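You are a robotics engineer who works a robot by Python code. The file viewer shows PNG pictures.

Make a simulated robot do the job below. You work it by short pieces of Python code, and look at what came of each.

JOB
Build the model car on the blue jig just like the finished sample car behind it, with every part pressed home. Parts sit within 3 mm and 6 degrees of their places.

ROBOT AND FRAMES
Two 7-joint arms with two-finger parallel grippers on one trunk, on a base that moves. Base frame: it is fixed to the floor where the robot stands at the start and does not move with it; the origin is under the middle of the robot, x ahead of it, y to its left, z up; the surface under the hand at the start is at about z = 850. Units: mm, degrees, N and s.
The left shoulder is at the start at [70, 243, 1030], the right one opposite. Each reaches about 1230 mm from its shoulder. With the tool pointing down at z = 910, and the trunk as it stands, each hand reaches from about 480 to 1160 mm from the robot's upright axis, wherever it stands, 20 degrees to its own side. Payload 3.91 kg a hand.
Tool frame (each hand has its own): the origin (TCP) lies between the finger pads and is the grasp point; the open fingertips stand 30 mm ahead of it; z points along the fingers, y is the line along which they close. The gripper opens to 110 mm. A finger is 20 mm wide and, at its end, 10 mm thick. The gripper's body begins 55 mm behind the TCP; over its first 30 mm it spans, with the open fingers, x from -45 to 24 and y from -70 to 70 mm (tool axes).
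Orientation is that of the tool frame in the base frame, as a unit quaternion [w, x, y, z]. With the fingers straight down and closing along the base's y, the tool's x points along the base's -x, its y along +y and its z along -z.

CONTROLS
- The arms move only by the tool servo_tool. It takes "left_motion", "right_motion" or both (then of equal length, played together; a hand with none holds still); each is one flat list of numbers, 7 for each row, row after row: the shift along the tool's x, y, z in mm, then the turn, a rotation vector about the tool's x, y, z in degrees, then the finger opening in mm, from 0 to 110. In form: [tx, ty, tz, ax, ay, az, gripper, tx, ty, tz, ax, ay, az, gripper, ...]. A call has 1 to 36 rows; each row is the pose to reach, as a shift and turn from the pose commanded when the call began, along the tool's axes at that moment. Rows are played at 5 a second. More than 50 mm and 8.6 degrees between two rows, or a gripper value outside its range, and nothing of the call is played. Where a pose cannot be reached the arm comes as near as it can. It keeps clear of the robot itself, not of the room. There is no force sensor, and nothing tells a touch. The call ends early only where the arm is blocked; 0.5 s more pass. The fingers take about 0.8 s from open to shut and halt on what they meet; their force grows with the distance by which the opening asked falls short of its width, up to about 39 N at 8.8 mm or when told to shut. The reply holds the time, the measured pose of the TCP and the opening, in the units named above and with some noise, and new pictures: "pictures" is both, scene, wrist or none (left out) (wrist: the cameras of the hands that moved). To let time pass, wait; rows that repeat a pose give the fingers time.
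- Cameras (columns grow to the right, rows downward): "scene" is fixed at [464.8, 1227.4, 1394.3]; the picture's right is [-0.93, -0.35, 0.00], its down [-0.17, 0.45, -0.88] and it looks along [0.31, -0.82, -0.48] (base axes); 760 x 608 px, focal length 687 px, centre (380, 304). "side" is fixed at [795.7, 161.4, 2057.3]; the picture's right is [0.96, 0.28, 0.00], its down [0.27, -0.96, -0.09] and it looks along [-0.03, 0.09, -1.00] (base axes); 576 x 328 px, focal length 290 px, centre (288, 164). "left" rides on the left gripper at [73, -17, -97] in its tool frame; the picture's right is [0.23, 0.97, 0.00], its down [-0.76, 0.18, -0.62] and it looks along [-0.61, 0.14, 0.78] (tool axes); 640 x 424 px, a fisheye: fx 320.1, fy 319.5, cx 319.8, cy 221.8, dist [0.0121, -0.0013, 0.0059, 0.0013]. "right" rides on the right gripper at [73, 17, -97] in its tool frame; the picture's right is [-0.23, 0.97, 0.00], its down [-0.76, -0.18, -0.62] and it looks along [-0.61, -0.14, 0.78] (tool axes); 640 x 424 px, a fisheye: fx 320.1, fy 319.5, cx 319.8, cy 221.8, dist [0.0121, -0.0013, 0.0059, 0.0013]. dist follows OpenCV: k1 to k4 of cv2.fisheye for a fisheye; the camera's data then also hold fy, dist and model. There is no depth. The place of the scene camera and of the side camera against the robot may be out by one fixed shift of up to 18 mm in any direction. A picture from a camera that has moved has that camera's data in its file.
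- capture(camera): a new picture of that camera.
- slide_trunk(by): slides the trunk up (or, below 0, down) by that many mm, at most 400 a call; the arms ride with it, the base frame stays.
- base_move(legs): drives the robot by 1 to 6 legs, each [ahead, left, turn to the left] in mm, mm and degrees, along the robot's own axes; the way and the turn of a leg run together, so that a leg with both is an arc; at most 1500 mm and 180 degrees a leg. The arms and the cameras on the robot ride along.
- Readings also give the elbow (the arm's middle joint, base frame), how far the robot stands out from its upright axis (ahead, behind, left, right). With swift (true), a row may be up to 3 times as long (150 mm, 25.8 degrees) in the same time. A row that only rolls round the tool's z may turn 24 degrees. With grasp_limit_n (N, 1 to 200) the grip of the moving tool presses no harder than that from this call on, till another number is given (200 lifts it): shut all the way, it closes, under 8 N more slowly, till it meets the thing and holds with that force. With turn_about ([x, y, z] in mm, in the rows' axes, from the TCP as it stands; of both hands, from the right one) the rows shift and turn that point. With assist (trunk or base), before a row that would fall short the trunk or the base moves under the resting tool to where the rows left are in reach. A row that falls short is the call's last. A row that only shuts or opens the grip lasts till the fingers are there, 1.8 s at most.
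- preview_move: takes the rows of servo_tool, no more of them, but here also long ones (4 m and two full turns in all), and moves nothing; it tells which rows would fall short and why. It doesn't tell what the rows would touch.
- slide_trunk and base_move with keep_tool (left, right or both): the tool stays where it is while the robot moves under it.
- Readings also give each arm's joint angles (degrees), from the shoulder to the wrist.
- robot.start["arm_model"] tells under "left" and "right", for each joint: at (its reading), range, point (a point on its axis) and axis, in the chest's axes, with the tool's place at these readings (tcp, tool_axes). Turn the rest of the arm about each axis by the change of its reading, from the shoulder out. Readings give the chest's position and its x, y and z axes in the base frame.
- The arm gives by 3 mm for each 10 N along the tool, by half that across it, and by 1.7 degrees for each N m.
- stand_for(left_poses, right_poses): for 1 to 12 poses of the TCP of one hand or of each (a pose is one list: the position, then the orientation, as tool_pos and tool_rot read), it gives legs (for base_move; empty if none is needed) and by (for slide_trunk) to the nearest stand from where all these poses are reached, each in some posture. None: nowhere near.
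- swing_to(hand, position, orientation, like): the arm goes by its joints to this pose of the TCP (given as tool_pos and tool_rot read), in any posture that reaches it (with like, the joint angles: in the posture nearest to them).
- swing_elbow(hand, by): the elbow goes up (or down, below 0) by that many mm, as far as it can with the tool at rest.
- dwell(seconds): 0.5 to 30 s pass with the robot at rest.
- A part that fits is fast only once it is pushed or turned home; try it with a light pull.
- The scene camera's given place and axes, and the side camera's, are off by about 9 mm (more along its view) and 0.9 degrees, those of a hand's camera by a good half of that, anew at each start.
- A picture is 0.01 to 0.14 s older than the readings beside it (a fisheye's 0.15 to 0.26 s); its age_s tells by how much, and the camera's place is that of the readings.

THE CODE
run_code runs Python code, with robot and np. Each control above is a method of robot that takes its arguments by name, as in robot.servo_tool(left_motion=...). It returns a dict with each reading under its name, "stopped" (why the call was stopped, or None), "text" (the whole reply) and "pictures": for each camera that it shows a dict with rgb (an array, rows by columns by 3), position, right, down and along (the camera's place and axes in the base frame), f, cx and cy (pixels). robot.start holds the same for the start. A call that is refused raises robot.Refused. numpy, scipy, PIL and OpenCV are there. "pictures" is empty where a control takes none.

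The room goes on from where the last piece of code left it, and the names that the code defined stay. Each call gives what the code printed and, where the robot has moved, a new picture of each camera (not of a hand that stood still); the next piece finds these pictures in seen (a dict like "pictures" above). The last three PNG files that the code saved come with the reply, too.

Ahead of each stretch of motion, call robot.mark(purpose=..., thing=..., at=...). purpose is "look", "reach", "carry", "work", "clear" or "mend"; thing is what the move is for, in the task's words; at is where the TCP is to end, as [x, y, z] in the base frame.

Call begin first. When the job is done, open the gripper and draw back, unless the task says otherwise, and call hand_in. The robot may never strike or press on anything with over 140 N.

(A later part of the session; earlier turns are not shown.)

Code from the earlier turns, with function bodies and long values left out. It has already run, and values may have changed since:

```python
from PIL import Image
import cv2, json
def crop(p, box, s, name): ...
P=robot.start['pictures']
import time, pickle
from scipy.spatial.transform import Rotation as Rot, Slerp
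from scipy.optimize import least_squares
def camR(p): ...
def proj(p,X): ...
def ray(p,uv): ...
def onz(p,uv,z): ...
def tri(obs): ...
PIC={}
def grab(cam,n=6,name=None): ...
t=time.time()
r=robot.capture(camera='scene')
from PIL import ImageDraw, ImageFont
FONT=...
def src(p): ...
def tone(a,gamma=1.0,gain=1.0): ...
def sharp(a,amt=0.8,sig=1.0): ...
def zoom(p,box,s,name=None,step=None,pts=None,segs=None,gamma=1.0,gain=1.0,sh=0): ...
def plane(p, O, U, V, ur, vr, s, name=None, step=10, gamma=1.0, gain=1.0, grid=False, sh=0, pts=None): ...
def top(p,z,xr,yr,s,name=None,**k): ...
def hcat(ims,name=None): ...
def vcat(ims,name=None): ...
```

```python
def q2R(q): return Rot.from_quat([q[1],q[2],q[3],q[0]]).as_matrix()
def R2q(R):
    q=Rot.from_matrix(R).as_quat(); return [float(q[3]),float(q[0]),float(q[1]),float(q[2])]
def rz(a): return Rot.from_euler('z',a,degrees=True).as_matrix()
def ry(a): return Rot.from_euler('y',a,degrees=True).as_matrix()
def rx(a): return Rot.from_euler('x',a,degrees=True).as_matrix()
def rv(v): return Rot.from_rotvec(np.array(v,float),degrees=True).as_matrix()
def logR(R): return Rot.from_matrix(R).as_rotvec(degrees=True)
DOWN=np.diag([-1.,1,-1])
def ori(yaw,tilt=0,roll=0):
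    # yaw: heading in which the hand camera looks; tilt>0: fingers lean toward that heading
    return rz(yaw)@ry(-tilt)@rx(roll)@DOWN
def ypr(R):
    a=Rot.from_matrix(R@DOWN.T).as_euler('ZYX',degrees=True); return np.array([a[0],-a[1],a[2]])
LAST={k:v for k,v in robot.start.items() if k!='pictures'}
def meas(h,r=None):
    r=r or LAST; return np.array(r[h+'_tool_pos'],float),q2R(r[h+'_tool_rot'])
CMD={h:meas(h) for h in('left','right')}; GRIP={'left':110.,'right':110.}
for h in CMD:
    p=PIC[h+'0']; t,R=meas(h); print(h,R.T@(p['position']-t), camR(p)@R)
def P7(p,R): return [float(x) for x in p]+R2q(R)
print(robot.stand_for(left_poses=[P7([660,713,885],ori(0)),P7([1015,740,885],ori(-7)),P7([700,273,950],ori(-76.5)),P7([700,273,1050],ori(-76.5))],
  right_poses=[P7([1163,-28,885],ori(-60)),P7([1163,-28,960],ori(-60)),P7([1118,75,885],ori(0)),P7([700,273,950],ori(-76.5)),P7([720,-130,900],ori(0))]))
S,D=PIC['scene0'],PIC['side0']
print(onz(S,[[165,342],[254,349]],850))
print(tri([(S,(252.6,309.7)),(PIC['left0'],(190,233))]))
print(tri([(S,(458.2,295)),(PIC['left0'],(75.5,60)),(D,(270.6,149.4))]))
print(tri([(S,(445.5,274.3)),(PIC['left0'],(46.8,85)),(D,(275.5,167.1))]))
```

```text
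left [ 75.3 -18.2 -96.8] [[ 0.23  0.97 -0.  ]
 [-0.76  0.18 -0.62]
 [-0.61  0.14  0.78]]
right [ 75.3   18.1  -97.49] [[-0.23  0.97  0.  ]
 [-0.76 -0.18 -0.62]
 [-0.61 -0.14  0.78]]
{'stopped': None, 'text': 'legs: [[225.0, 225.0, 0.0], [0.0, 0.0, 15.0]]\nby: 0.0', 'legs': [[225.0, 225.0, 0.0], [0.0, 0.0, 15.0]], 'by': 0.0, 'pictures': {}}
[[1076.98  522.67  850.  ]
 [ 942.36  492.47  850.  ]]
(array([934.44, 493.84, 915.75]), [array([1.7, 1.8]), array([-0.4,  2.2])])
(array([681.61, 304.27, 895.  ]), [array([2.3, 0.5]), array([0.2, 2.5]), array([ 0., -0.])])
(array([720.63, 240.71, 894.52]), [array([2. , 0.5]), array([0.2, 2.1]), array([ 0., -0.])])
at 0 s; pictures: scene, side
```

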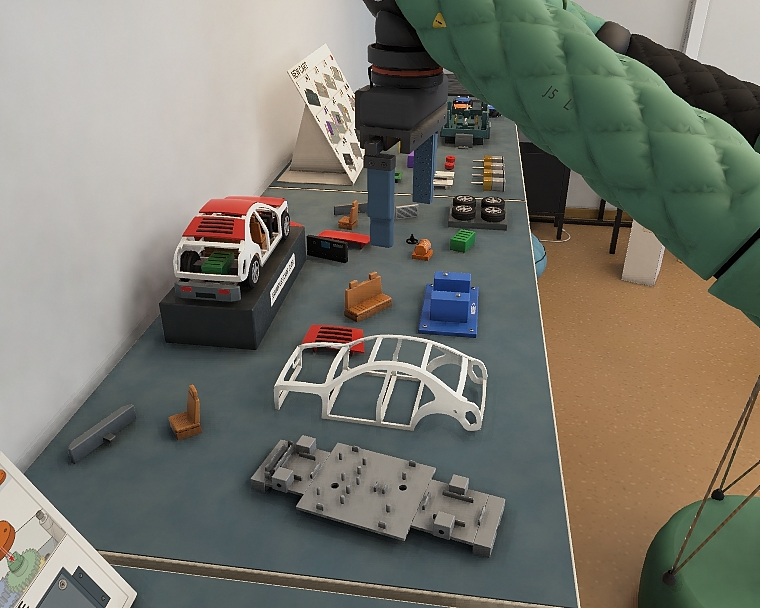

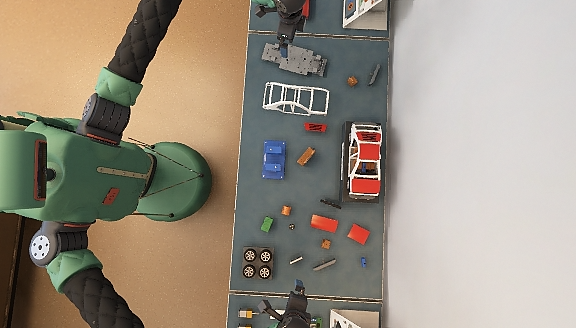

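```python
AM=robot.start['arm_model']
def fk(h,q,chest=None):
    m=AM[h]; R=np.eye(3); t=np.zeros(3); pts=[]
    for i in range(7):
        a=np.array(m['axis'][i],float); a/=np.linalg.norm(a); c=np.array(m['point'][i],float)
        pts.append(R@c+t); Ri=rv(a*(q[i]-m['at'][i])); t=R@(c-Ri@c)+t; R=R@Ri
    p=R@np.array(m['tcp'])+t; T=np.array(m['tool_axes']).T; u,s,vt=np.linalg.svd(T); T=R@(u@vt)
    if chest is not None:
        c,C=chest; return c+C@p,C@T,np.array(pts)@C.T+c
    return p,T,np.array(pts)
def chest_now():
    return np.array(LAST['chest position']),np.array(LAST['chest axes']).T
def ik(h,p,R,chest,q0=None,wreg=0.02):
    rg=np.array(AM[h]['range']); q0=np.clip(np.array(q0 if q0 is not None else LAST[h+'_joint angles'],float),rg[:,0]+.1,rg[:,1]-.1)
    mid=rg.mean(1); hw=(rg[:,1]-rg[:,0])/2
    def f(q):
        a,b,_=fk(h,q,chest); return np.r_[a-p,3*logR(R.T@b),wreg*40*((q-mid)/hw)**3]
    s=least_squares(f,q0,bounds=(rg[:,0],rg[:,1]),max_nfev=80); r=f(s.x)
    return s.x,np.linalg.norm(r[:3]),np.linalg.norm(r[3:6])/3
tests={'left':[([660,713,885],ori(0)),([1015,740,885],ori(-7)),([1015,740,980],ori(-7)),([700,273,920],ori(-76.5)),([700,273,1050],ori(-76.5)),([700,273,930],ori(13.5)),([735,130,920],ori(13.5)),([830,325,900],ori(60))],
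'right':[([1163,-28,885],ori(-70)),([1163,-28,960],ori(-70)),([1118,75,885],ori(0)),([700,273,930],ori(-76.5)),([700,273,1050],ori(13.5)),([720,-130,880],ori(13.5,45)),([720,-130,880],ori(13.5,-45)),([650,350,915],ori(13.5,45)),([750,370,915],ori(13.5,-45)),([750,370,915],ori(-166.5,45))]}
for st in [(125,0,0),(150,100,0),(225,225,15)]:
    ch=(np.array([st[0]+10,st[1]+3,1030.]),rz(st[2])@ry(.5)); print(st)
    for h in tests:
        for p,R in tests[h]:
            q,e,a=ik(h,np.array(p,float),R,ch); print(' ',h,p,ypr(R).round(),q.round(),round(e,1),round(a,1),'elbow',fk(h,q,ch)[2][3].round())
```

```text
(125, 0, 0)
  left [660, 713, 885] [ 0. -0.  0.] [ 51.  99. -52. 109.  96. -88.  12.] 0.0 0.0 elbow [ 164.  781. 1088.]
  left [1015, 740, 885] [-7. -0.  0.] [ 94.  57. -92.  54.  91. -92. -10.] 0.0 0.0 elbow [ 519.  677. 1054.]
  left [1015, 740, 980] [-7. -0.  0.] [103.  56. -97.  52.  94. -97. -11.] 0.0 0.0 elbow [ 524.  667. 1103.]
  left [700, 273, 920] [-76.  -0.   0.] [105.  64. -97. 130.  99. -91. -11.] 0.0 0.0 elbow [ 459.  711. 1099.]
  left [700, 273, 1050] [-76.  -0.   0.] [119.  62. -98. 125. 112. -97. -13.] 0.0 0.0 elbow [ 450.  701. 1169.]
  left [700, 273, 930] [14. -0.  0.] [106.  64. -97. 129. 100. -91.  79.] 0.0 0.0 elbow [ 458.  711. 1105.]
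  left [735, 130, 920] [14. -0.  0.] [ 107.   46. -100.  124.  101.  -86.   90.] 0.0 0.0 elbow [ 582.  606. 1142.]
  left [830, 325, 900] [60. -0.  0.] [102.  60. -98. 112.  96. -90. 112.] 0.0 0.0 elbow [ 491.  693. 1089.]
  right [1163, -28, 885] [-70.  -0.   0.] [  96.    8. -100.   44.  -80.   89.  -75.] 0.0 0.0 elbow [ 733. -285. 1081.]
  right [1163, -28, 960] [-70.  -0.   0.] [ 101.    7. -101.   42.  -76.   92.  -76.] 0.0 0.0 elbow [ 728. -275. 1124.]
  right [1118, 75, 885] [ 0. -0.  0.] [  96.    4.  -99.   49.  -80.   88. -136.] 0.0 0.0 elbow [ 735. -247. 1084.]
  right [700, 273, 930] [-76.  -0.   0.] [109.   1. -99. 100. -72.  79.  -8.] 0.0 0.0 elbow [ 708. -221. 1204.]
  right [700, 273, 1050] [14. -0.  0.] [ 118.    2.  -96.   96.  -62.   83. -103.] 0.0 0.0 elbow [ 675. -225. 1282.]
  right [720, -130, 880] [14. 45. -0.] [  92.   54.  -94.  143. -136.   78.  -99.] 0.0 0.0 elbow [ 542. -659. 1036.]
  right [720, -130, 880] [ 14. -45.   0.] [ 105.   36. -111.  108.  -45.  102. -126.] 0.0 0.0 elbow [ 639. -535. 1138.]
  right [650, 350, 915] [14. 45. -0.] [ 114.  -10. -103.  111. -117.   81.  -66.] 0.0 0.0 elbow [ 681. -117. 1237.]
  right [750, 370, 915] [ 14. -45.   0.] [  98.  -15. -100.   59.  -37.  106. -117.] 0.0 0.0 elbow [ 703.  -64. 1097.]
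  right [750, 370, 915] [-166.   45.    0.] [ 100.  -16. -103.   59.  -35.  105.   62.] 0.0 0.0 elbow [ 701.  -62. 1108.]
(150, 100, 0)
  left [660, 713, 885] [ 0. -0.  0.] [ 43. 101. -43. 121.  97. -86.  24.] 0.0 0.0 elbow [ 189.  878. 1107.]
  left [1015, 740, 885] [-7. -0.  0.] [ 96.  61. -94.  71.  93. -92.   4.] 0.0 0.0 elbow [ 518.  795. 1060.]
  left [1015, 740, 980] [-7. -0.  0.] [105.  59. -99.  69.  96. -97.   3.] 0.0 0.0 elbow [ 521.  787. 1109.]
  left [700, 273, 920] [-76.  -0.   0.] [107.  53. -99. 132. 101. -87.   1.] 0.0 0.0 elbow [ 560.  753. 1131.]
  left [700, 273, 1050] [-76.  -0.   0.] [119.  52. -97. 128. 114. -92.  -2.] 0.0 0.0 elbow [ 538.  745. 1206.]
  left [700, 273, 930] [14. -0.  0.] [108.  53. -99. 132. 102. -87.  91.] 0.0 0.0 elbow [ 558.  753. 1139.]
  left [735, 130, 920] [14. -0.  0.] [ 108.   35. -100.  123.  102.  -83.  100.] 0.0 0.0 elbow [ 665.  622. 1166.]
  left [830, 325, 900] [60. -0.  0.] [ 104.   53. -100.  116.   98.  -87.  123.] 0.0 0.0 elbow [ 568.  751. 1110.]
  right [1163, -28, 885] [-70.  -0.   0.] [  98.   20. -101.   57.  -79.   87.  -74.] 0.0 0.0 elbow [ 738. -291. 1094.]
  right [1163, -28, 960] [-70.  -0.   0.] [ 103.   19. -103.   55.  -75.   90.  -75.] 0.0 0.0 elbow [ 732. -283. 1139.]
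  right [1118, 75, 885] [ 0. -0.  0.] [  98.   16. -100.   63.  -80.   87. -134.] 0.0 0.0 elbow [ 746. -259. 1098.]
  right [700, 273, 930] [-76.  -0.   0.] [ 111.   12. -100.  112.  -73.   78.   -6.] 0.0 0.0 elbow [ 725. -218. 1214.]
  right [700, 273, 1050] [14. -0.  0.] [ 119.   13.  -96.  109.  -62.   82. -101.] 0.0 0.0 elbow [ 690. -225. 1288.]
  right [720, -130, 880] [14. 45. -0.] [ 125.   64. -130.  144. -129.   57. -102.] 14.3 4.1 elbow [ 448. -618. 1159.]
  right [720, -130, 880] [ 14. -45.   0.] [ 108.   47. -114.  114.  -49.  105. -130.] 0.0 0.0 elbow [ 600. -515. 1134.]
  right [650, 350, 915] [14. 45. -0.] [ 117.   -2. -105.  125. -118.   81.  -60.] 0.0 0.0 elbow [ 704.  -91. 1270.]
  right [750, 370, 915] [ 14. -45.   0.] [ 101.   -3. -102.   78.  -36.  100. -114.] 0.0 0.0 elbow [ 750.  -76. 1122.]
  right [750, 370, 915] [-166.   45.    0.] [ 103.   -4. -104.   78.  -34.   99.   64.] 0.0 0.0 elbow [ 747.  -72. 1140.]
(225, 225, 15)
  left [660, 713, 885] [ 0. -0.  0.] [ 96.  76. -91. 132.  94. -92.  41.] 0.0 0.0 elbow [ 262. 1016. 1050.]
  left [1015, 740, 885] [-7. -0.  0.] [ 98.  43. -98.  83.  96. -88.  17.] 0.0 0.0 elbow [ 546.  913. 1086.]
  left [1015, 740, 980] [-7. -0.  0.] [ 106.   42. -100.   81.  102.  -92.   16.] 0.0 0.0 elbow [ 543.  904. 1144.]
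  left [700, 273, 920] [-76.  -0.   0.] [109.  22. -97. 129. 104. -79.  13.] 0.0 0.0 elbow [ 659.  765. 1195.]
  left [700, 273, 1050] [-76.  -0.   0.] [118.  23. -91. 124. 117. -84.   8.] 0.0 0.0 elbow [ 620.  766. 1273.]
  left [700, 273, 930] [14. -0.  0.] [111.  22. -97. 129. 105. -79. 102.] 0.0 0.0 elbow [ 655.  764. 1209.]
  left [735, 130, 920] [14. -0.  0.] [109.   5. -96. 116. 105. -78. 106.] 0.0 0.0 elbow [ 724.  622. 1203.]
  left [830, 325, 900] [60. -0.  0.] [ 107.   25. -101.  115.  102.  -80.  133.] 0.0 0.0 elbow [ 653.  786. 1172.]
  right [1163, -28, 885] [-70.  -0.   0.] [ 100.   58. -100.   87.  -85.   89.  -67.] 0.0 0.0 elbow [ 771. -340. 1078.]
  right [1163, -28, 960] [-70.  -0.   0.] [ 107.   57. -103.   85.  -81.   93.  -68.] 0.0 0.0 elbow [ 769. -335. 1118.]
  right [1118, 75, 885] [ 0. -0.  0.] [ 101.   54. -100.   94.  -84.   88. -126.] 0.0 0.0 elbow [ 795. -307. 1087.]
  right [700, 273, 930] [-76.  -0.   0.] [112.  41. -99. 138. -75.  82.   6.] 0.0 0.0 elbow [ 832. -206. 1183.]
  right [700, 273, 1050] [14. -0.  0.] [122.  41. -94. 133. -61.  86. -89.] 0.0 0.0 elbow [ 797. -218. 1253.]
  right [720, -130, 880] [14. 45. -0.] [ 148.  130. -124.  144.  -98.   87. -163.] 50.0 18.2 elbow [ 317. -452.  742.]
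  right [720, -130, 880] [ 14. -45.   0.] [ 143.   86. -147.  130.  -57.  115. -129.] 6.6 0.9 elbow [ 556. -497. 1059.]
  right [650, 350, 915] [14. 45. -0.] [ 125.   13. -111.  144. -107.   87.  -46.] 19.8 7.0 elbow [ 809.   37. 1327.]
  right [750, 370, 915] [ 14. -45.   0.] [ 100.   29. -100.  110.  -39.   91. -102.] 0.0 0.0 elbow [ 883.  -95. 1111.]
  right [750, 370, 915] [-166.   45.    0.] [  34.   -2.  -23.  111.  -31.  115. -172.] 82.0 60.2 elbow [666. 127. 601.]
at 0 s; pictures: none, as the robot has not moved
```

```python
LOG=[]
def upd(r):
    for k,v in r.items():
        if k not in('pictures',): LAST[k]=v
    LOG.append({k:v for k,v in r.items() if k not in('pictures','text')})
def status(hs=('left','right')):
    for h in hs:
        p,R=meas(h); print(h,p,ypr(R),'w',LAST[h+'_gripper_width'],'| err',p-CMD[h][0],logR(R@CMD[h][1].T),'| q',np.round(LAST[h+'_joint angles']))
def path(h,wps,smooth=True):
    # wps: list of dict(p,R,g,v,w,hold) ; v mm per row, w deg per row
    p0,R0=CMD[h]; g0=GRIP[h]; ks=[(p0,R0,g0)]; ts=[0.]
    for w in wps:
        p=np.array(w.get('p',ks[-1][0]),float); R=w.get('R',ks[-1][1]); g=w.get('g',ks[-1][2])
        n=max(np.linalg.norm(p-ks[-1][0])/w.get('v',42),np.linalg.norm(logR(ks[-1][1].T@R))/w.get('w',7.8),w.get('n',0.3))
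        ks.append((p,R,g)); ts.append(ts[-1]+n)
    ts=np.array(ts); N=int(np.ceil(ts[-1]-1e-6)); ts*=N/ts[-1]
    sl=Slerp(ts,Rot.from_matrix([k[1] for k in ks])); PP=np.array([k[0] for k in ks]); GG=np.array([k[2] for k in ks])
    def at(t):
        t=np.clip(t,0,ts[-1]); return np.array([np.interp(t,ts,PP[:,i]) for i in range(3)]).T,sl(t),np.interp(t,ts,GG)
    rows=[]
    if smooth and N>=3:
        for i in range(1,N+2):
            a,b,c=at(i-0.5+np.linspace(-.5,.5,7)); rows.append((a.mean(0),b.mean().as_matrix(),c.mean()))
    else:
        for i in range(1,N+1):
            a,b,c=at(np.array([float(i)])); rows.append((a[0],b[0].as_matrix(),c[0]))
    return rows
def flat(h,rows):
    p0,R0=CMD[h]; out=[]
    for p,R,g in rows: out+=list(R0.T@(p-p0))+list(logR(R0.T@R))+[float(np.clip(g,0,110))]
    return [float(x) for x in out]
def play(rowsd,**kw):
    n=max(len(r) for r in rowsd.values())
    rowsd={h:r+[r[-1]]*(n-len(r)) for h,r in rowsd.items()}
    for i in range(0,n,36):
        a={h+'_motion':flat(h,r[i:i+36]) for h,r in rowsd.items()}
        r=robot.servo_tool(**a,**kw); upd(r)
        for h,rr in rowsd.items():
            e=rr[i:i+36][-1]; CMD[h]=(e[0],e[1]); GRIP[h]=e[2]
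        if r['stopped']:
            print('STOPPED',r['stopped']); print(r['text'])
            for h in rowsd: CMD[h]=meas(h)
            return r
    return r
def go(left=None,right=None,smooth=True,quiet=False,**kw):
    d={h:path(h,w,smooth) for h,w in(('left',left),('right',right)) if w}
    r=play(d,**kw)
    if not quiet: status(list(d))
    return r
def preview(left=None,right=None):
    for h,w in(('left',left),('right',right)):
        if w:
            rows=path(h,w); rows=rows[::int(np.ceil(len(rows)/35))]+[rows[-1]]
            print(h,robot.preview_move(**{h+'_motion':flat(h,rows)})['text'])
def W(p=None,R=None,g=None,**k):
    d=dict(k)
    if p is not None: d['p']=np.array(p,float)
    if R is not None: d['R']=R
    if g is not None: d['g']=float(g)
    return d
def mark(purpose,thing,at): robot.mark(purpose=purpose,thing=thing,at=[round(float(x),1) for x in at])
def shot(h,name,n=4):
    p=grab(h,n,name); p['tp'],p['tR']=meas(h); p['cmd']=CMD[h]; p['w']=LAST[h+'_gripper_width']
    p['raw']={k:np.array(p[k]) for k in['position','right','down','along']}
    if 'applycal' in globals(): applycal(p)
    return p
for h in('left','right'):
    p=PIC[h+'0']; p['tp'],p['tR']=meas(h); p['w']=110; p['raw']={k:np.array(p[k]) for k in['position','right','down','along']}
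mark('reach','chassis',[780,641,1182])
r=robot.base_move(legs=[[125,0,0]]); upd(r); print(r['text'])
for i in range(3):
    r=robot.dwell(seconds=0.5); upd(r); print(r['left_tool_pos'],r['left_tool_rot'],r['right_tool_pos'],r['right_tool_rot'],r['robot x, y, heading'],r['chest position'],robot.capture(camera='left')['pictures']['left']['position'])
```

```text
time_s: 2.0
left_tool_pos: [780.0, 640.1, 1181.9]
left_tool_rot: [0.0, 0.0, 1.0, -0.001]
left_gripper_width: 109.8
left_joint angles: [133.8, 73.7, -105.3, 91.9, 103.2, -115.9, 19.6]
left_elbow: [336.5, 752.0, 1150.8]
right_tool_pos: [1019.2, -144.5, 1195.2]
right_tool_rot: [0.0, 0.0, 1.0, -0.001]
right_gripper_width: 109.7
right_joint angles: [105.3, 26.6, -74.1, 70.6, -84.2, 115.5, -132.9]
right_elbow: [676.8, -452.6, 1172.5]
trunk travel left (down, up): [-475.0, 465.0]
robot x, y, heading: [127.5, 4.1, 0.1]
stands out: [959.0, 270.0, 833.0, 544.0]
chest position: [134.0, 2.8, 1029.8]
chest axes: [[1.0, 0.0002, -0.0086], [-0.0002, 1.0, -0.0031], [0.0086, 0.0031, 1.0]]
[780.3, 639.1, 1181.0] [-0.001, 0.0, 1.0, -0.001] [1019.9, -145.4, 1193.0] [-0.001, 0.0, 1.0, -0.001] [127.3, 4.1, 0.1] [134.5, 2.8, 1029.8] [ 706.6  623.5 1278.2]
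[780.4, 639.2, 1180.8] [-0.001, 0.0, 1.0, -0.001] [1020.1, -145.3, 1192.8] [-0.001, 0.0, 1.0, -0.001] [127.2, 4.1, 0.1] [134.4, 2.8, 1029.7] [ 706.8  623.6 1278. ]
[780.2, 639.2, 1180.9] [-0.001, 0.0, 1.0, -0.001] [1020.0, -145.3, 1192.9] [-0.001, 0.0, 1.0, -0.001] [127.2, 4.1, 0.1] [134.4, 2.8, 1029.7] [ 706.6  623.6 1278.1]
at 4 s; pictures: scene, right, left, side
```

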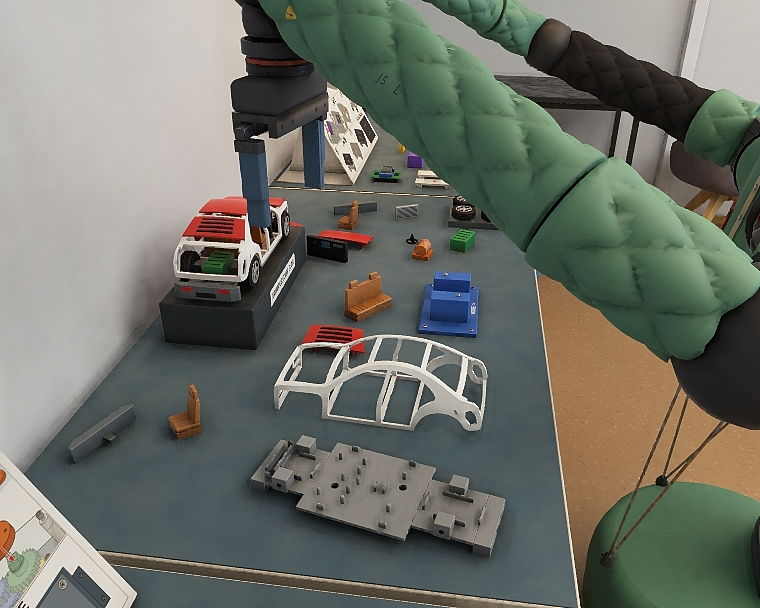

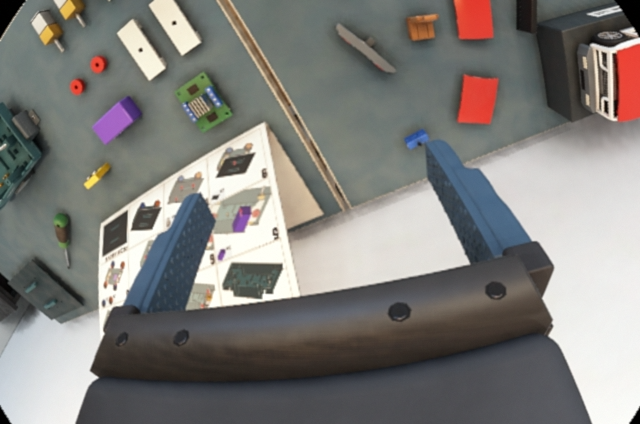

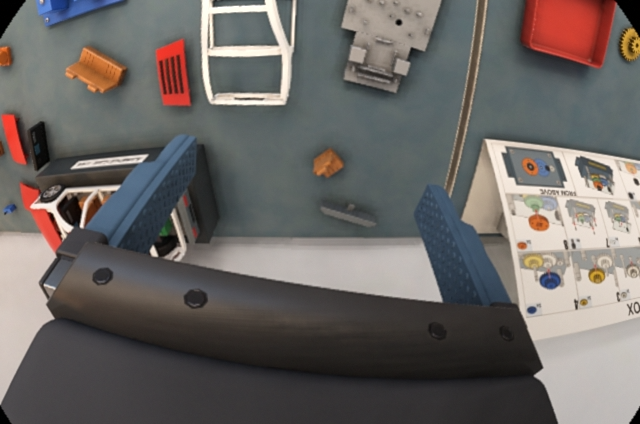

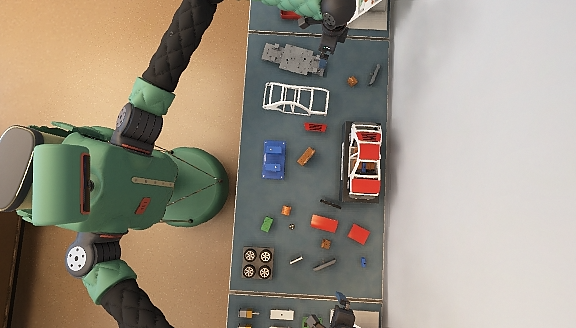

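```python
for h in('left','right'):
    CMD[h]=meas(h)
    p=shot(h,h+'1',6); t,R=meas(h); print(h,p['position'],t,R.T@(p['position']-t), logR(camR(p).T@camR(PIC[h+'0'])), seen[h]['position'] if 'seen' in globals() else None)
    print(p['right'],p['down'],p['along'])
    print(np.array2string(camR(p),precision=5),np.array2string(camR(PIC[h+'0']),precision=5))
print(LAST['left_tool_rot'],LAST['right_tool_rot'])
grab('scene',6,'scene1')
zoom(PIC['scene1'],(300,190,510,270),7,'a.png')
zoom(PIC['left1'],(0,20,230,270),5,'b.png',sh=1)
zoom(PIC['right1'],(320,0,640,160),4.5,'c.png',sh=1)
```

```text
left [ 706.6  623.6 1278.1] [ 780.2  639.2 1180.9] [ 73.79 -15.79 -97.02] [-0.06  0.03 -0.01] [ 706.6  623.6 1278.1]
[-0.23  0.97  0.  ] [0.76 0.18 0.62] [ 0.61  0.14 -0.78]
[[-0.22748  0.97378  0.00003]
 [ 0.76255  0.17812  0.62192]
 [ 0.60561  0.14149 -0.78308]] [[-0.22773  0.97372  0.00091]
 [ 0.7622   0.17767  0.62248]
 [ 0.60596  0.14245 -0.78264]]
right [ 945.5 -127.6 1289.7] [1020.  -145.3 1192.9] [ 74.69  17.51 -96.69] [-0.03  0.04  0.06] [ 945.5 -127.6 1289.7]
[ 0.23  0.97 -0.  ] [ 0.76 -0.17  0.62] [ 0.6  -0.14 -0.78]
[[ 0.22631  0.97405 -0.00389]
 [ 0.76343 -0.17489  0.62177]
 [ 0.60495 -0.14368 -0.78319]] [[ 0.22732  0.97381 -0.00315]
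 [ 0.76283 -0.17606  0.62217]
 [ 0.60532 -0.14383 -0.78288]]
[-0.001, 0.0, 1.0, -0.001] [-0.001, 0.0, 1.0, -0.001]
at 4 s; pictures: a.png, b.png, c.png
```

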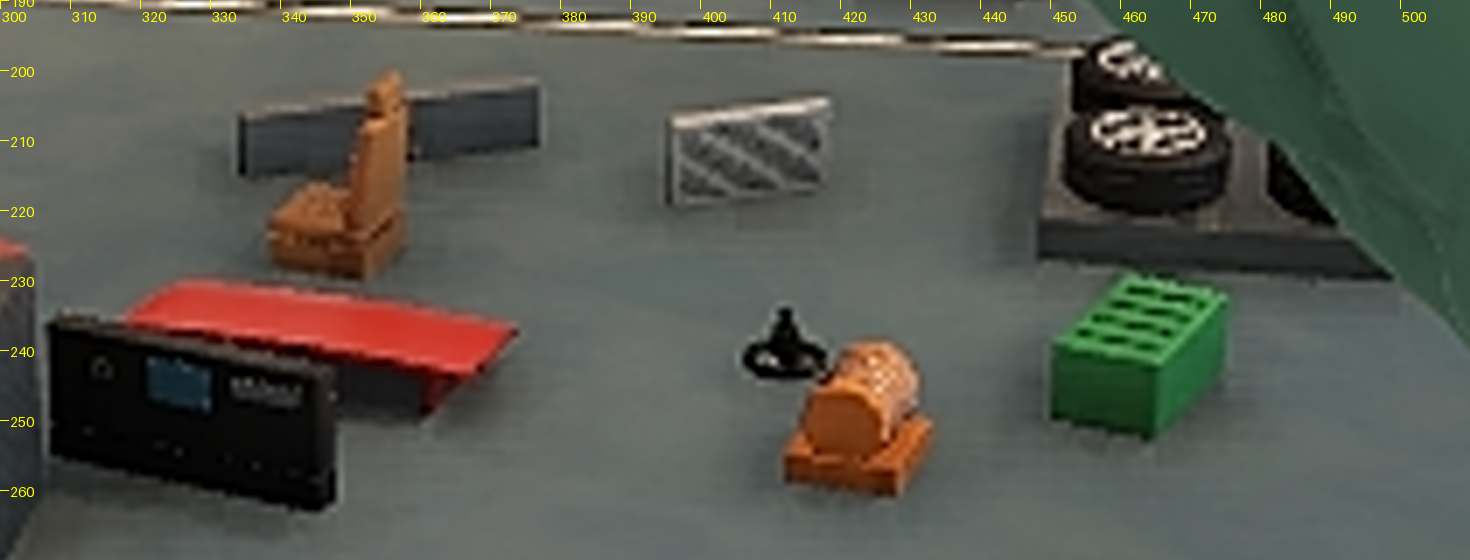

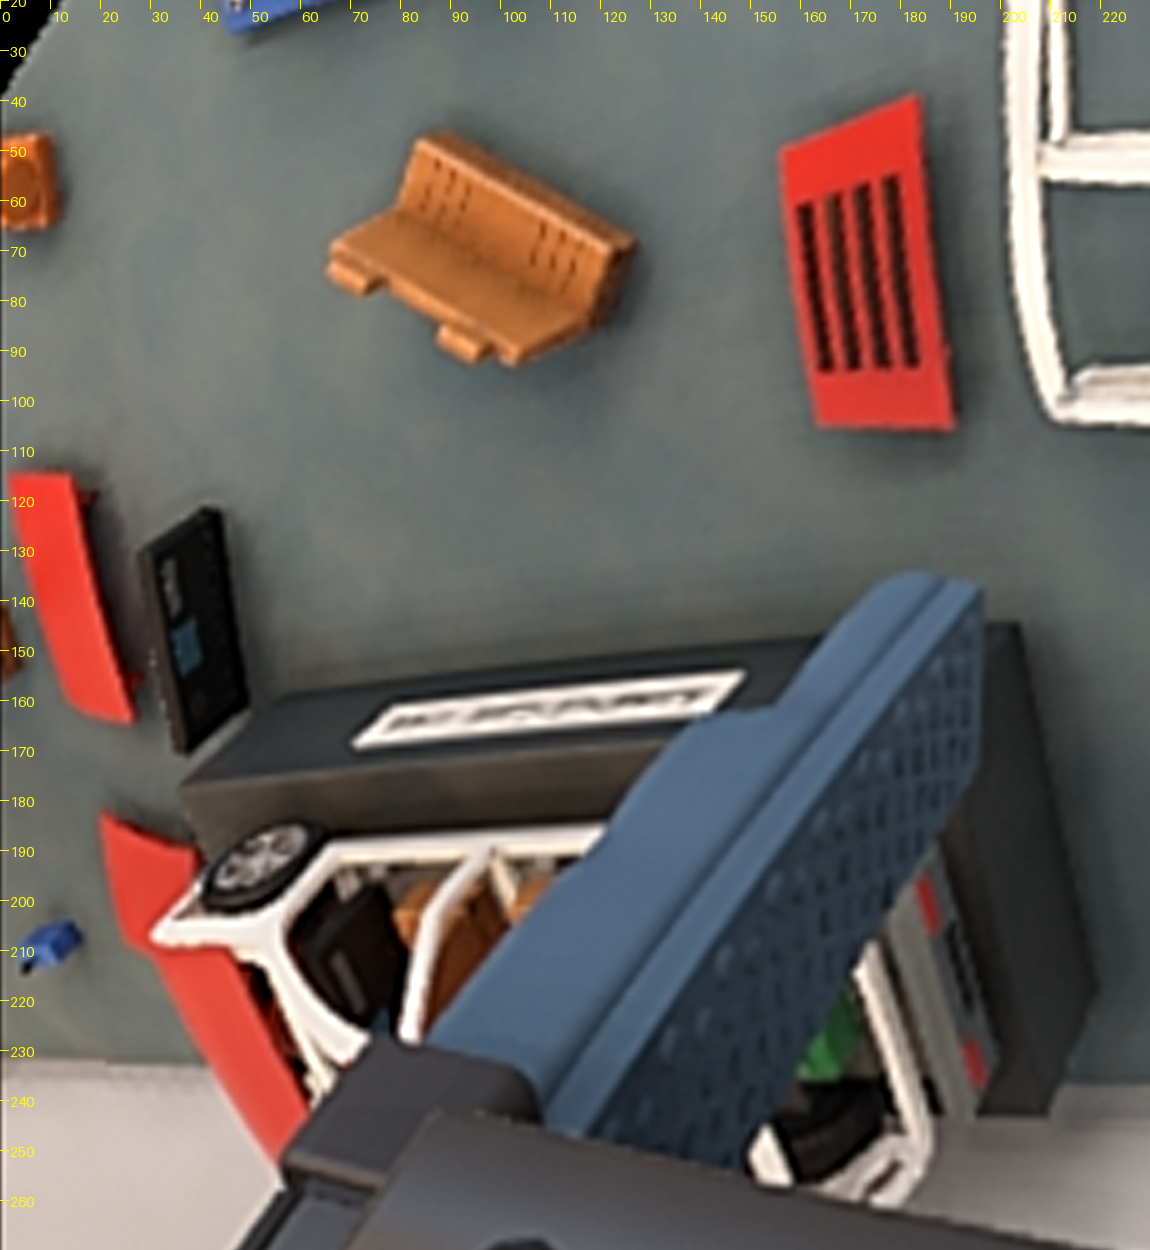

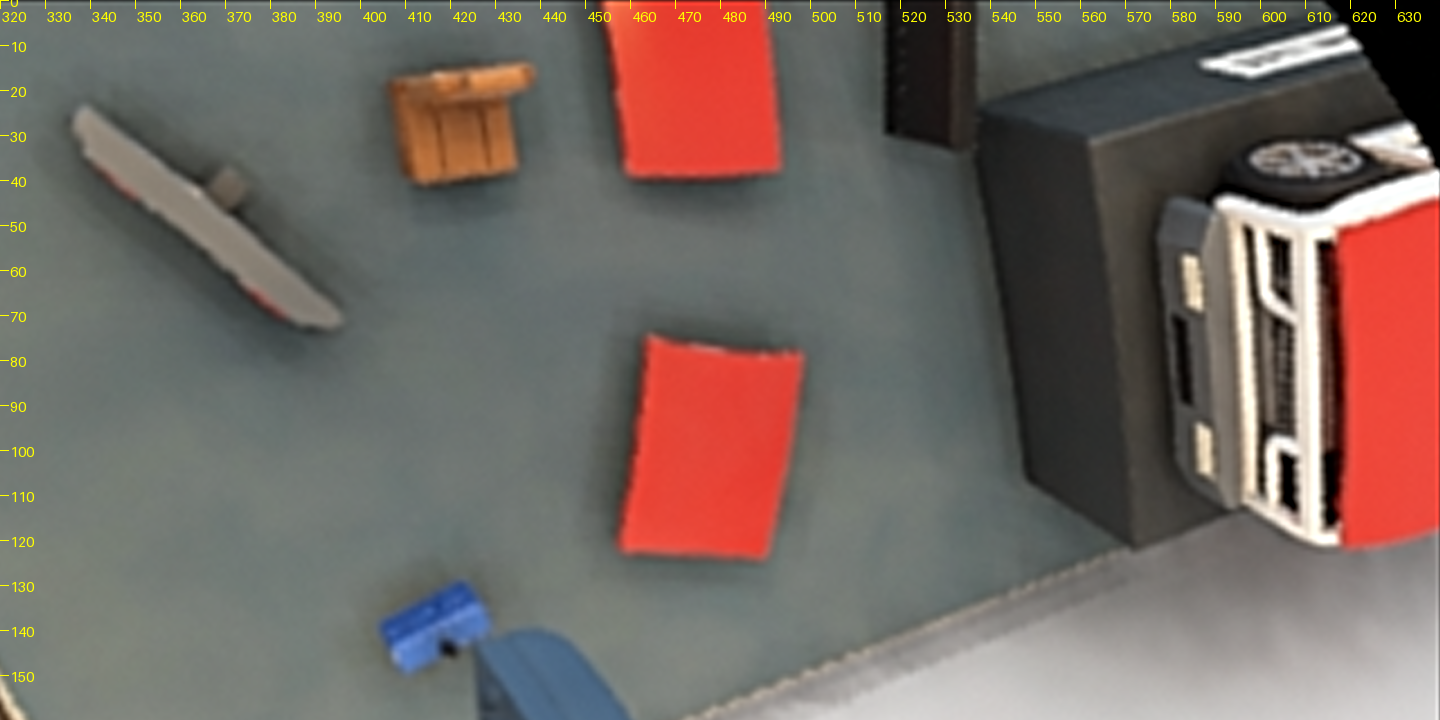

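```python
mark('reach','chassis',[610,712,1010])
go(left=[W([610,712,1010],ori(0))],right=[W([790,40,1040],ori(30))])
for h in('left','right'):
    p=shot(h,h+'2',6); t,R=meas(h); print(h,R.T@(p['position']-t))
print(LAST['text'])
zoom(PIC['left2'],(190,0,440,290),4.5,'a.png',sh=1)
zoom(PIC['right2'],(0,0,640,300),2.4,'b.png',sh=1)
```

```text
left [ 609.6  710.3 1012.3] [-0.   -0.11 -0.11] w 109.8 | err [-0.4 -1.7  2.3] [-0.11  0.11  0.  ] | q [ 124.   99.  -99.  112.   94. -115.   14.]
right [ 788.7   38.5 1043. ] [29.66  0.3  -0.2 ] w 109.7 | err [-1.3 -1.5  3. ] [-0.02 -0.36 -0.34] | q [ 107.   27.  -87.  107.  -73.   95. -128.]
left [ 74.2  -15.6  -97.72]
right [ 74.53  19.26 -96.26]
time_s: 6.7
left_tool_pos: [609.6, 710.3, 1012.3]
left_tool_rot: [-0.001, 0.0, 1.0, -0.001]
left_gripper_width: 109.8
left_joint angles: [124.5, 99.4, -99.0, 112.2, 94.5, -115.0, 14.2]
left_elbow: [153.6, 784.1, 995.6]
right_tool_pos: [788.7, 38.5, 1043.0]
right_tool_rot: [0.003, -0.256, 0.967, -0.001]
right_gripper_width: 109.7
right_joint angles: [107.3, 26.6, -87.3, 107.1, -72.7, 95.0, -128.1]
right_elbow: [672.5, -452.3, 1176.3]
left joints allow a turn about the tool's z of: [180.0, -150.0]
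right joints allow a turn about the tool's z of: [340.0, -40.0]
trunk travel left (down, up): [-475.0, 465.0]
robot x, y, heading: [127.2, 4.1, 0.1]
stands out: [712.0, 270.0, 859.0, 521.0]
chest position: [133.1, 4.5, 1028.6]
chest axes: [[1.0, 0.0003, -0.007], [-0.0004, 1.0, -0.004], [0.007, 0.004, 1.0]]
at 7 s; pictures: scene, right, left, side, a.png, b.png
```

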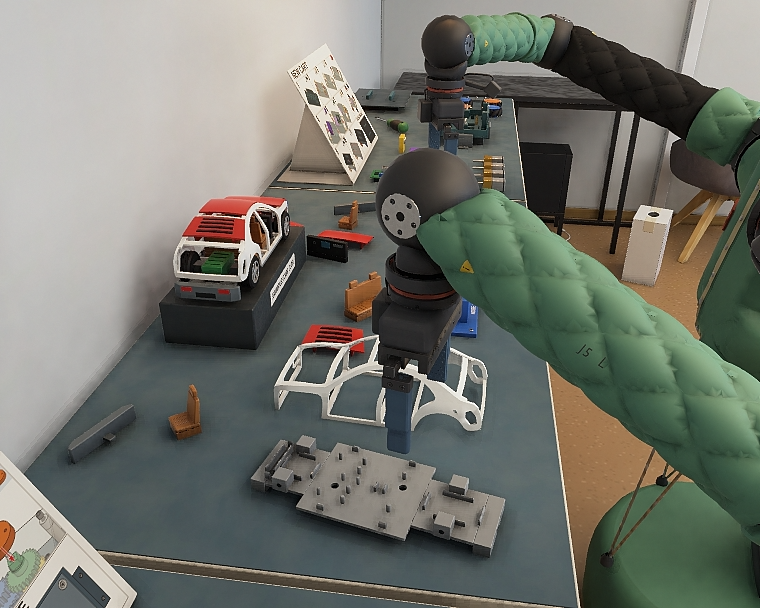

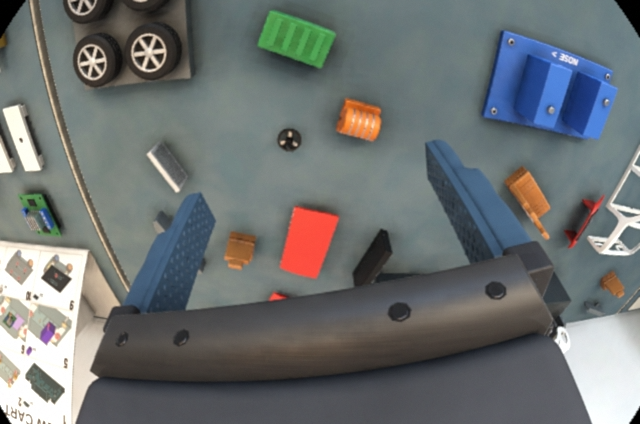

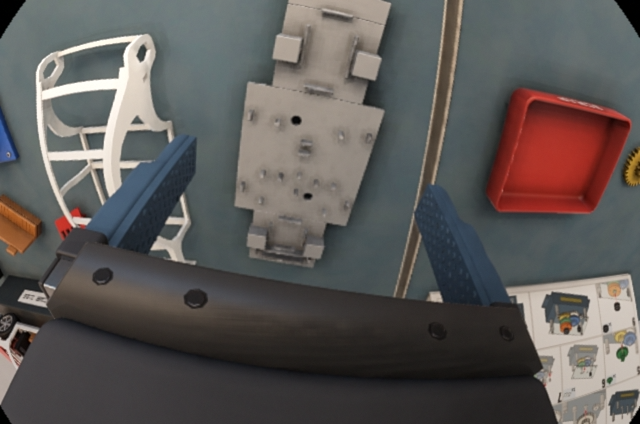

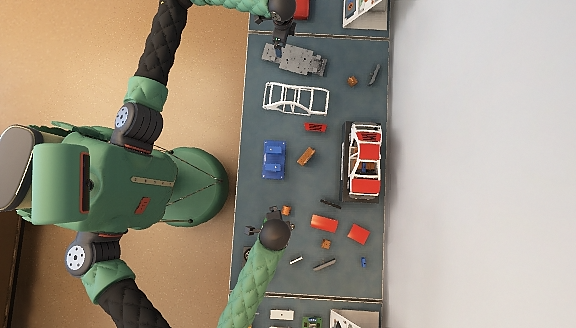

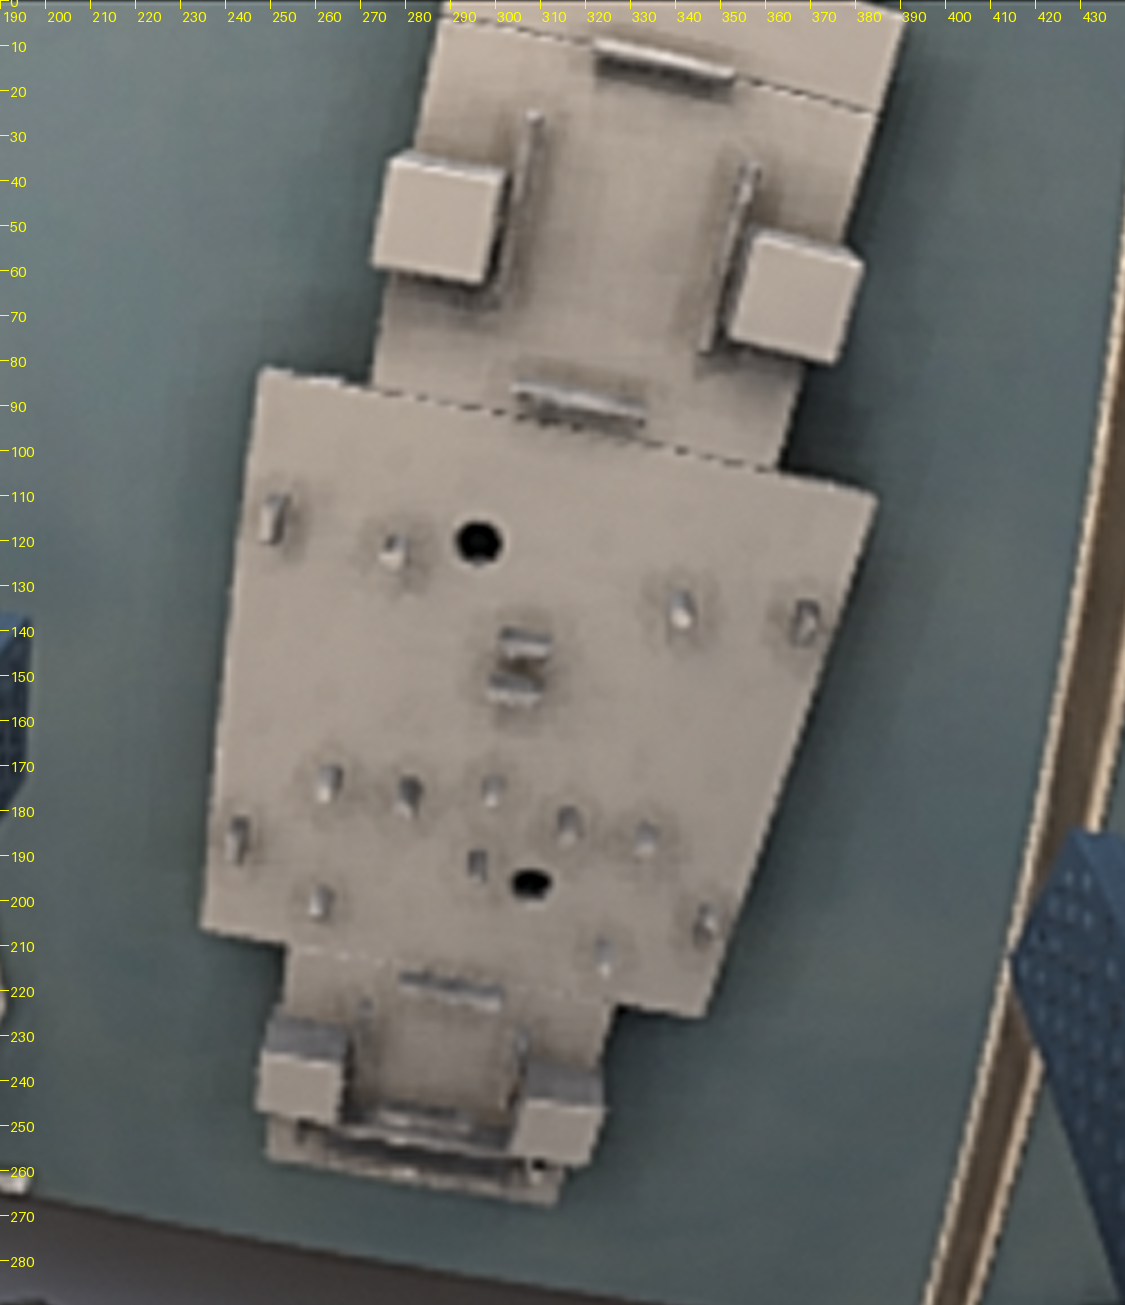

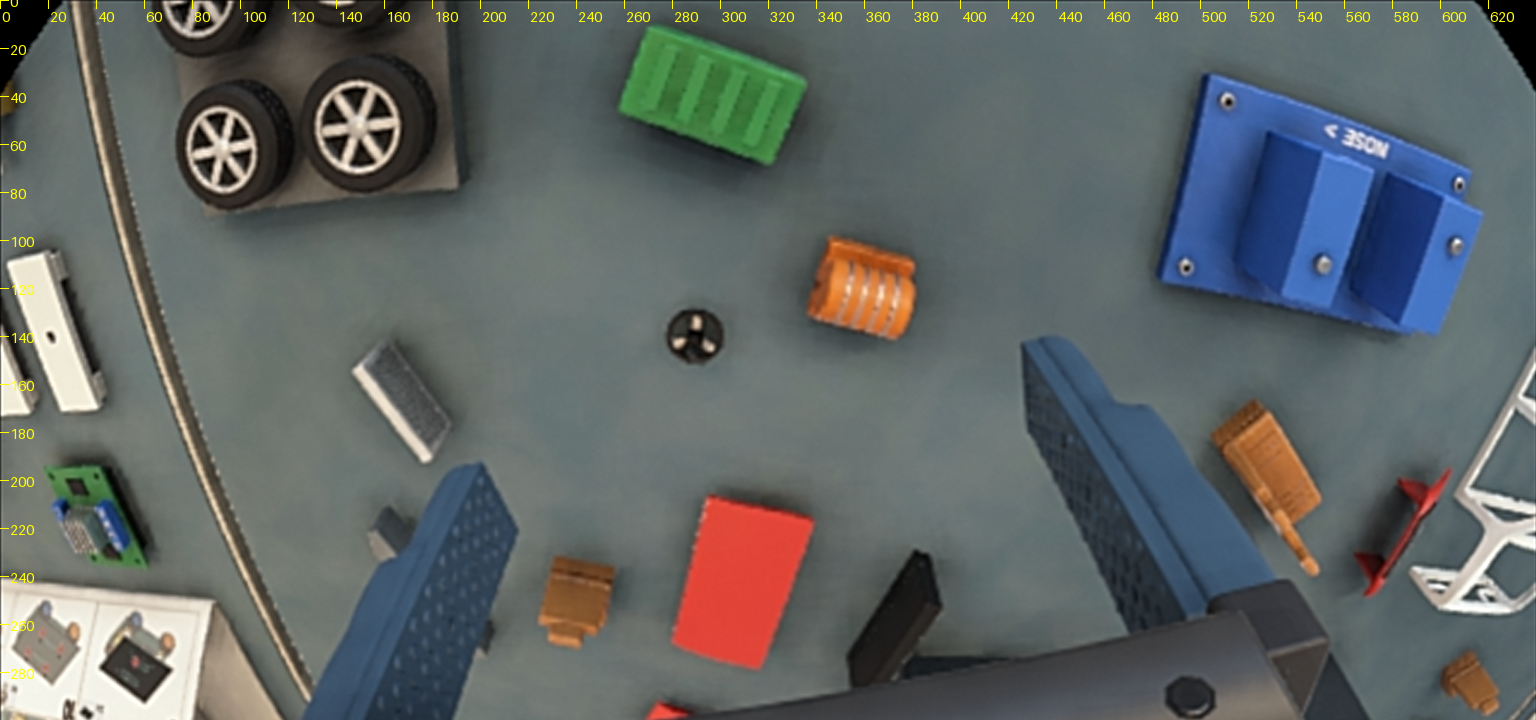

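```python
def blob(p,uv,r=5,dark=True):
    a=src(p).mean(2); u,v=uv
    for it in range(4):
        x0,y0=int(round(u-r-1)),int(round(v-r-1)); n=int(2*r+3)
        w=a[max(y0,0):y0+n,max(x0,0):x0+n]; yy,xx=np.mgrid[max(y0,0):max(y0,0)+w.shape[0],max(x0,0):max(x0,0)+w.shape[1]]+0.5
        m=np.hypot(xx-u,yy-v)<=r; lo,hi=np.percentile(w[m],3),np.percentile(w[m],85 if dark else 97)
        ww=np.clip(((hi-w)/(hi-lo) if dark else (w-lo)/(hi-lo))*2-0.6,0,1)*m
        u,v=(ww*xx).sum()/ww.sum(),(ww*yy).sum()/ww.sum()
    return np.array([u,v])
H1={'left0':(368.5,56.5),'left2':(296,120),'scene0':(402.7,487.7)}
H2={'left0':(371,110.5),'left1':(398,22),'left2':(307.7,196),'scene0':(334.7,485.3)}
for H in(H1,H2):
    for k in H: H[k]=blob(PIC[k],H[k],8 if k=='left2' else 6)
    print(H, tri([(PIC[k],H[k]) for k in H]), tri([(PIC[k],H[k]) for k in H if k!='scene0']))
zoom(PIC['scene0'],(245,428,385,528),10,'a.png')
zoom(PIC['scene0'],(370,455,515,560),10,'b.png')
hcat([top(PIC['left2'],862,(510,820),(645,785),4.5,sh=1)],'c.png')
```

```text
{'left0': array([368.67,  56.45]), 'left2': array([296.26, 120.4 ]), 'scene0': array([402.91, 487.7 ])} (array([632.32, 697.61, 861.83]), [array([-1. ,  2.8]), array([0.4, 3.8]), array([6.1, 2.2])]) (array([627.77, 696.84, 865.74]), [array([-0.2, -0.2]), array([0.2, 0.3])])
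{'left0': array([371.29, 110.37]), 'left1': array([398.87,  22.42]), 'left2': array([307.79, 196.22]), 'scene0': array([335.06, 485.63])} (array([701.91, 722.22, 862.97]), [array([-0.6,  2.1]), array([-0.2,  1.3]), array([0.4, 2.3]), array([5.7, 2.3])]) (array([699.73, 721.98, 862.15]), [array([-0.4,  0.4]), array([ 0. , -0.4]), array([ 0.6, -0.1])])
at 7 s; pictures: a.png, b.png, c.png
```

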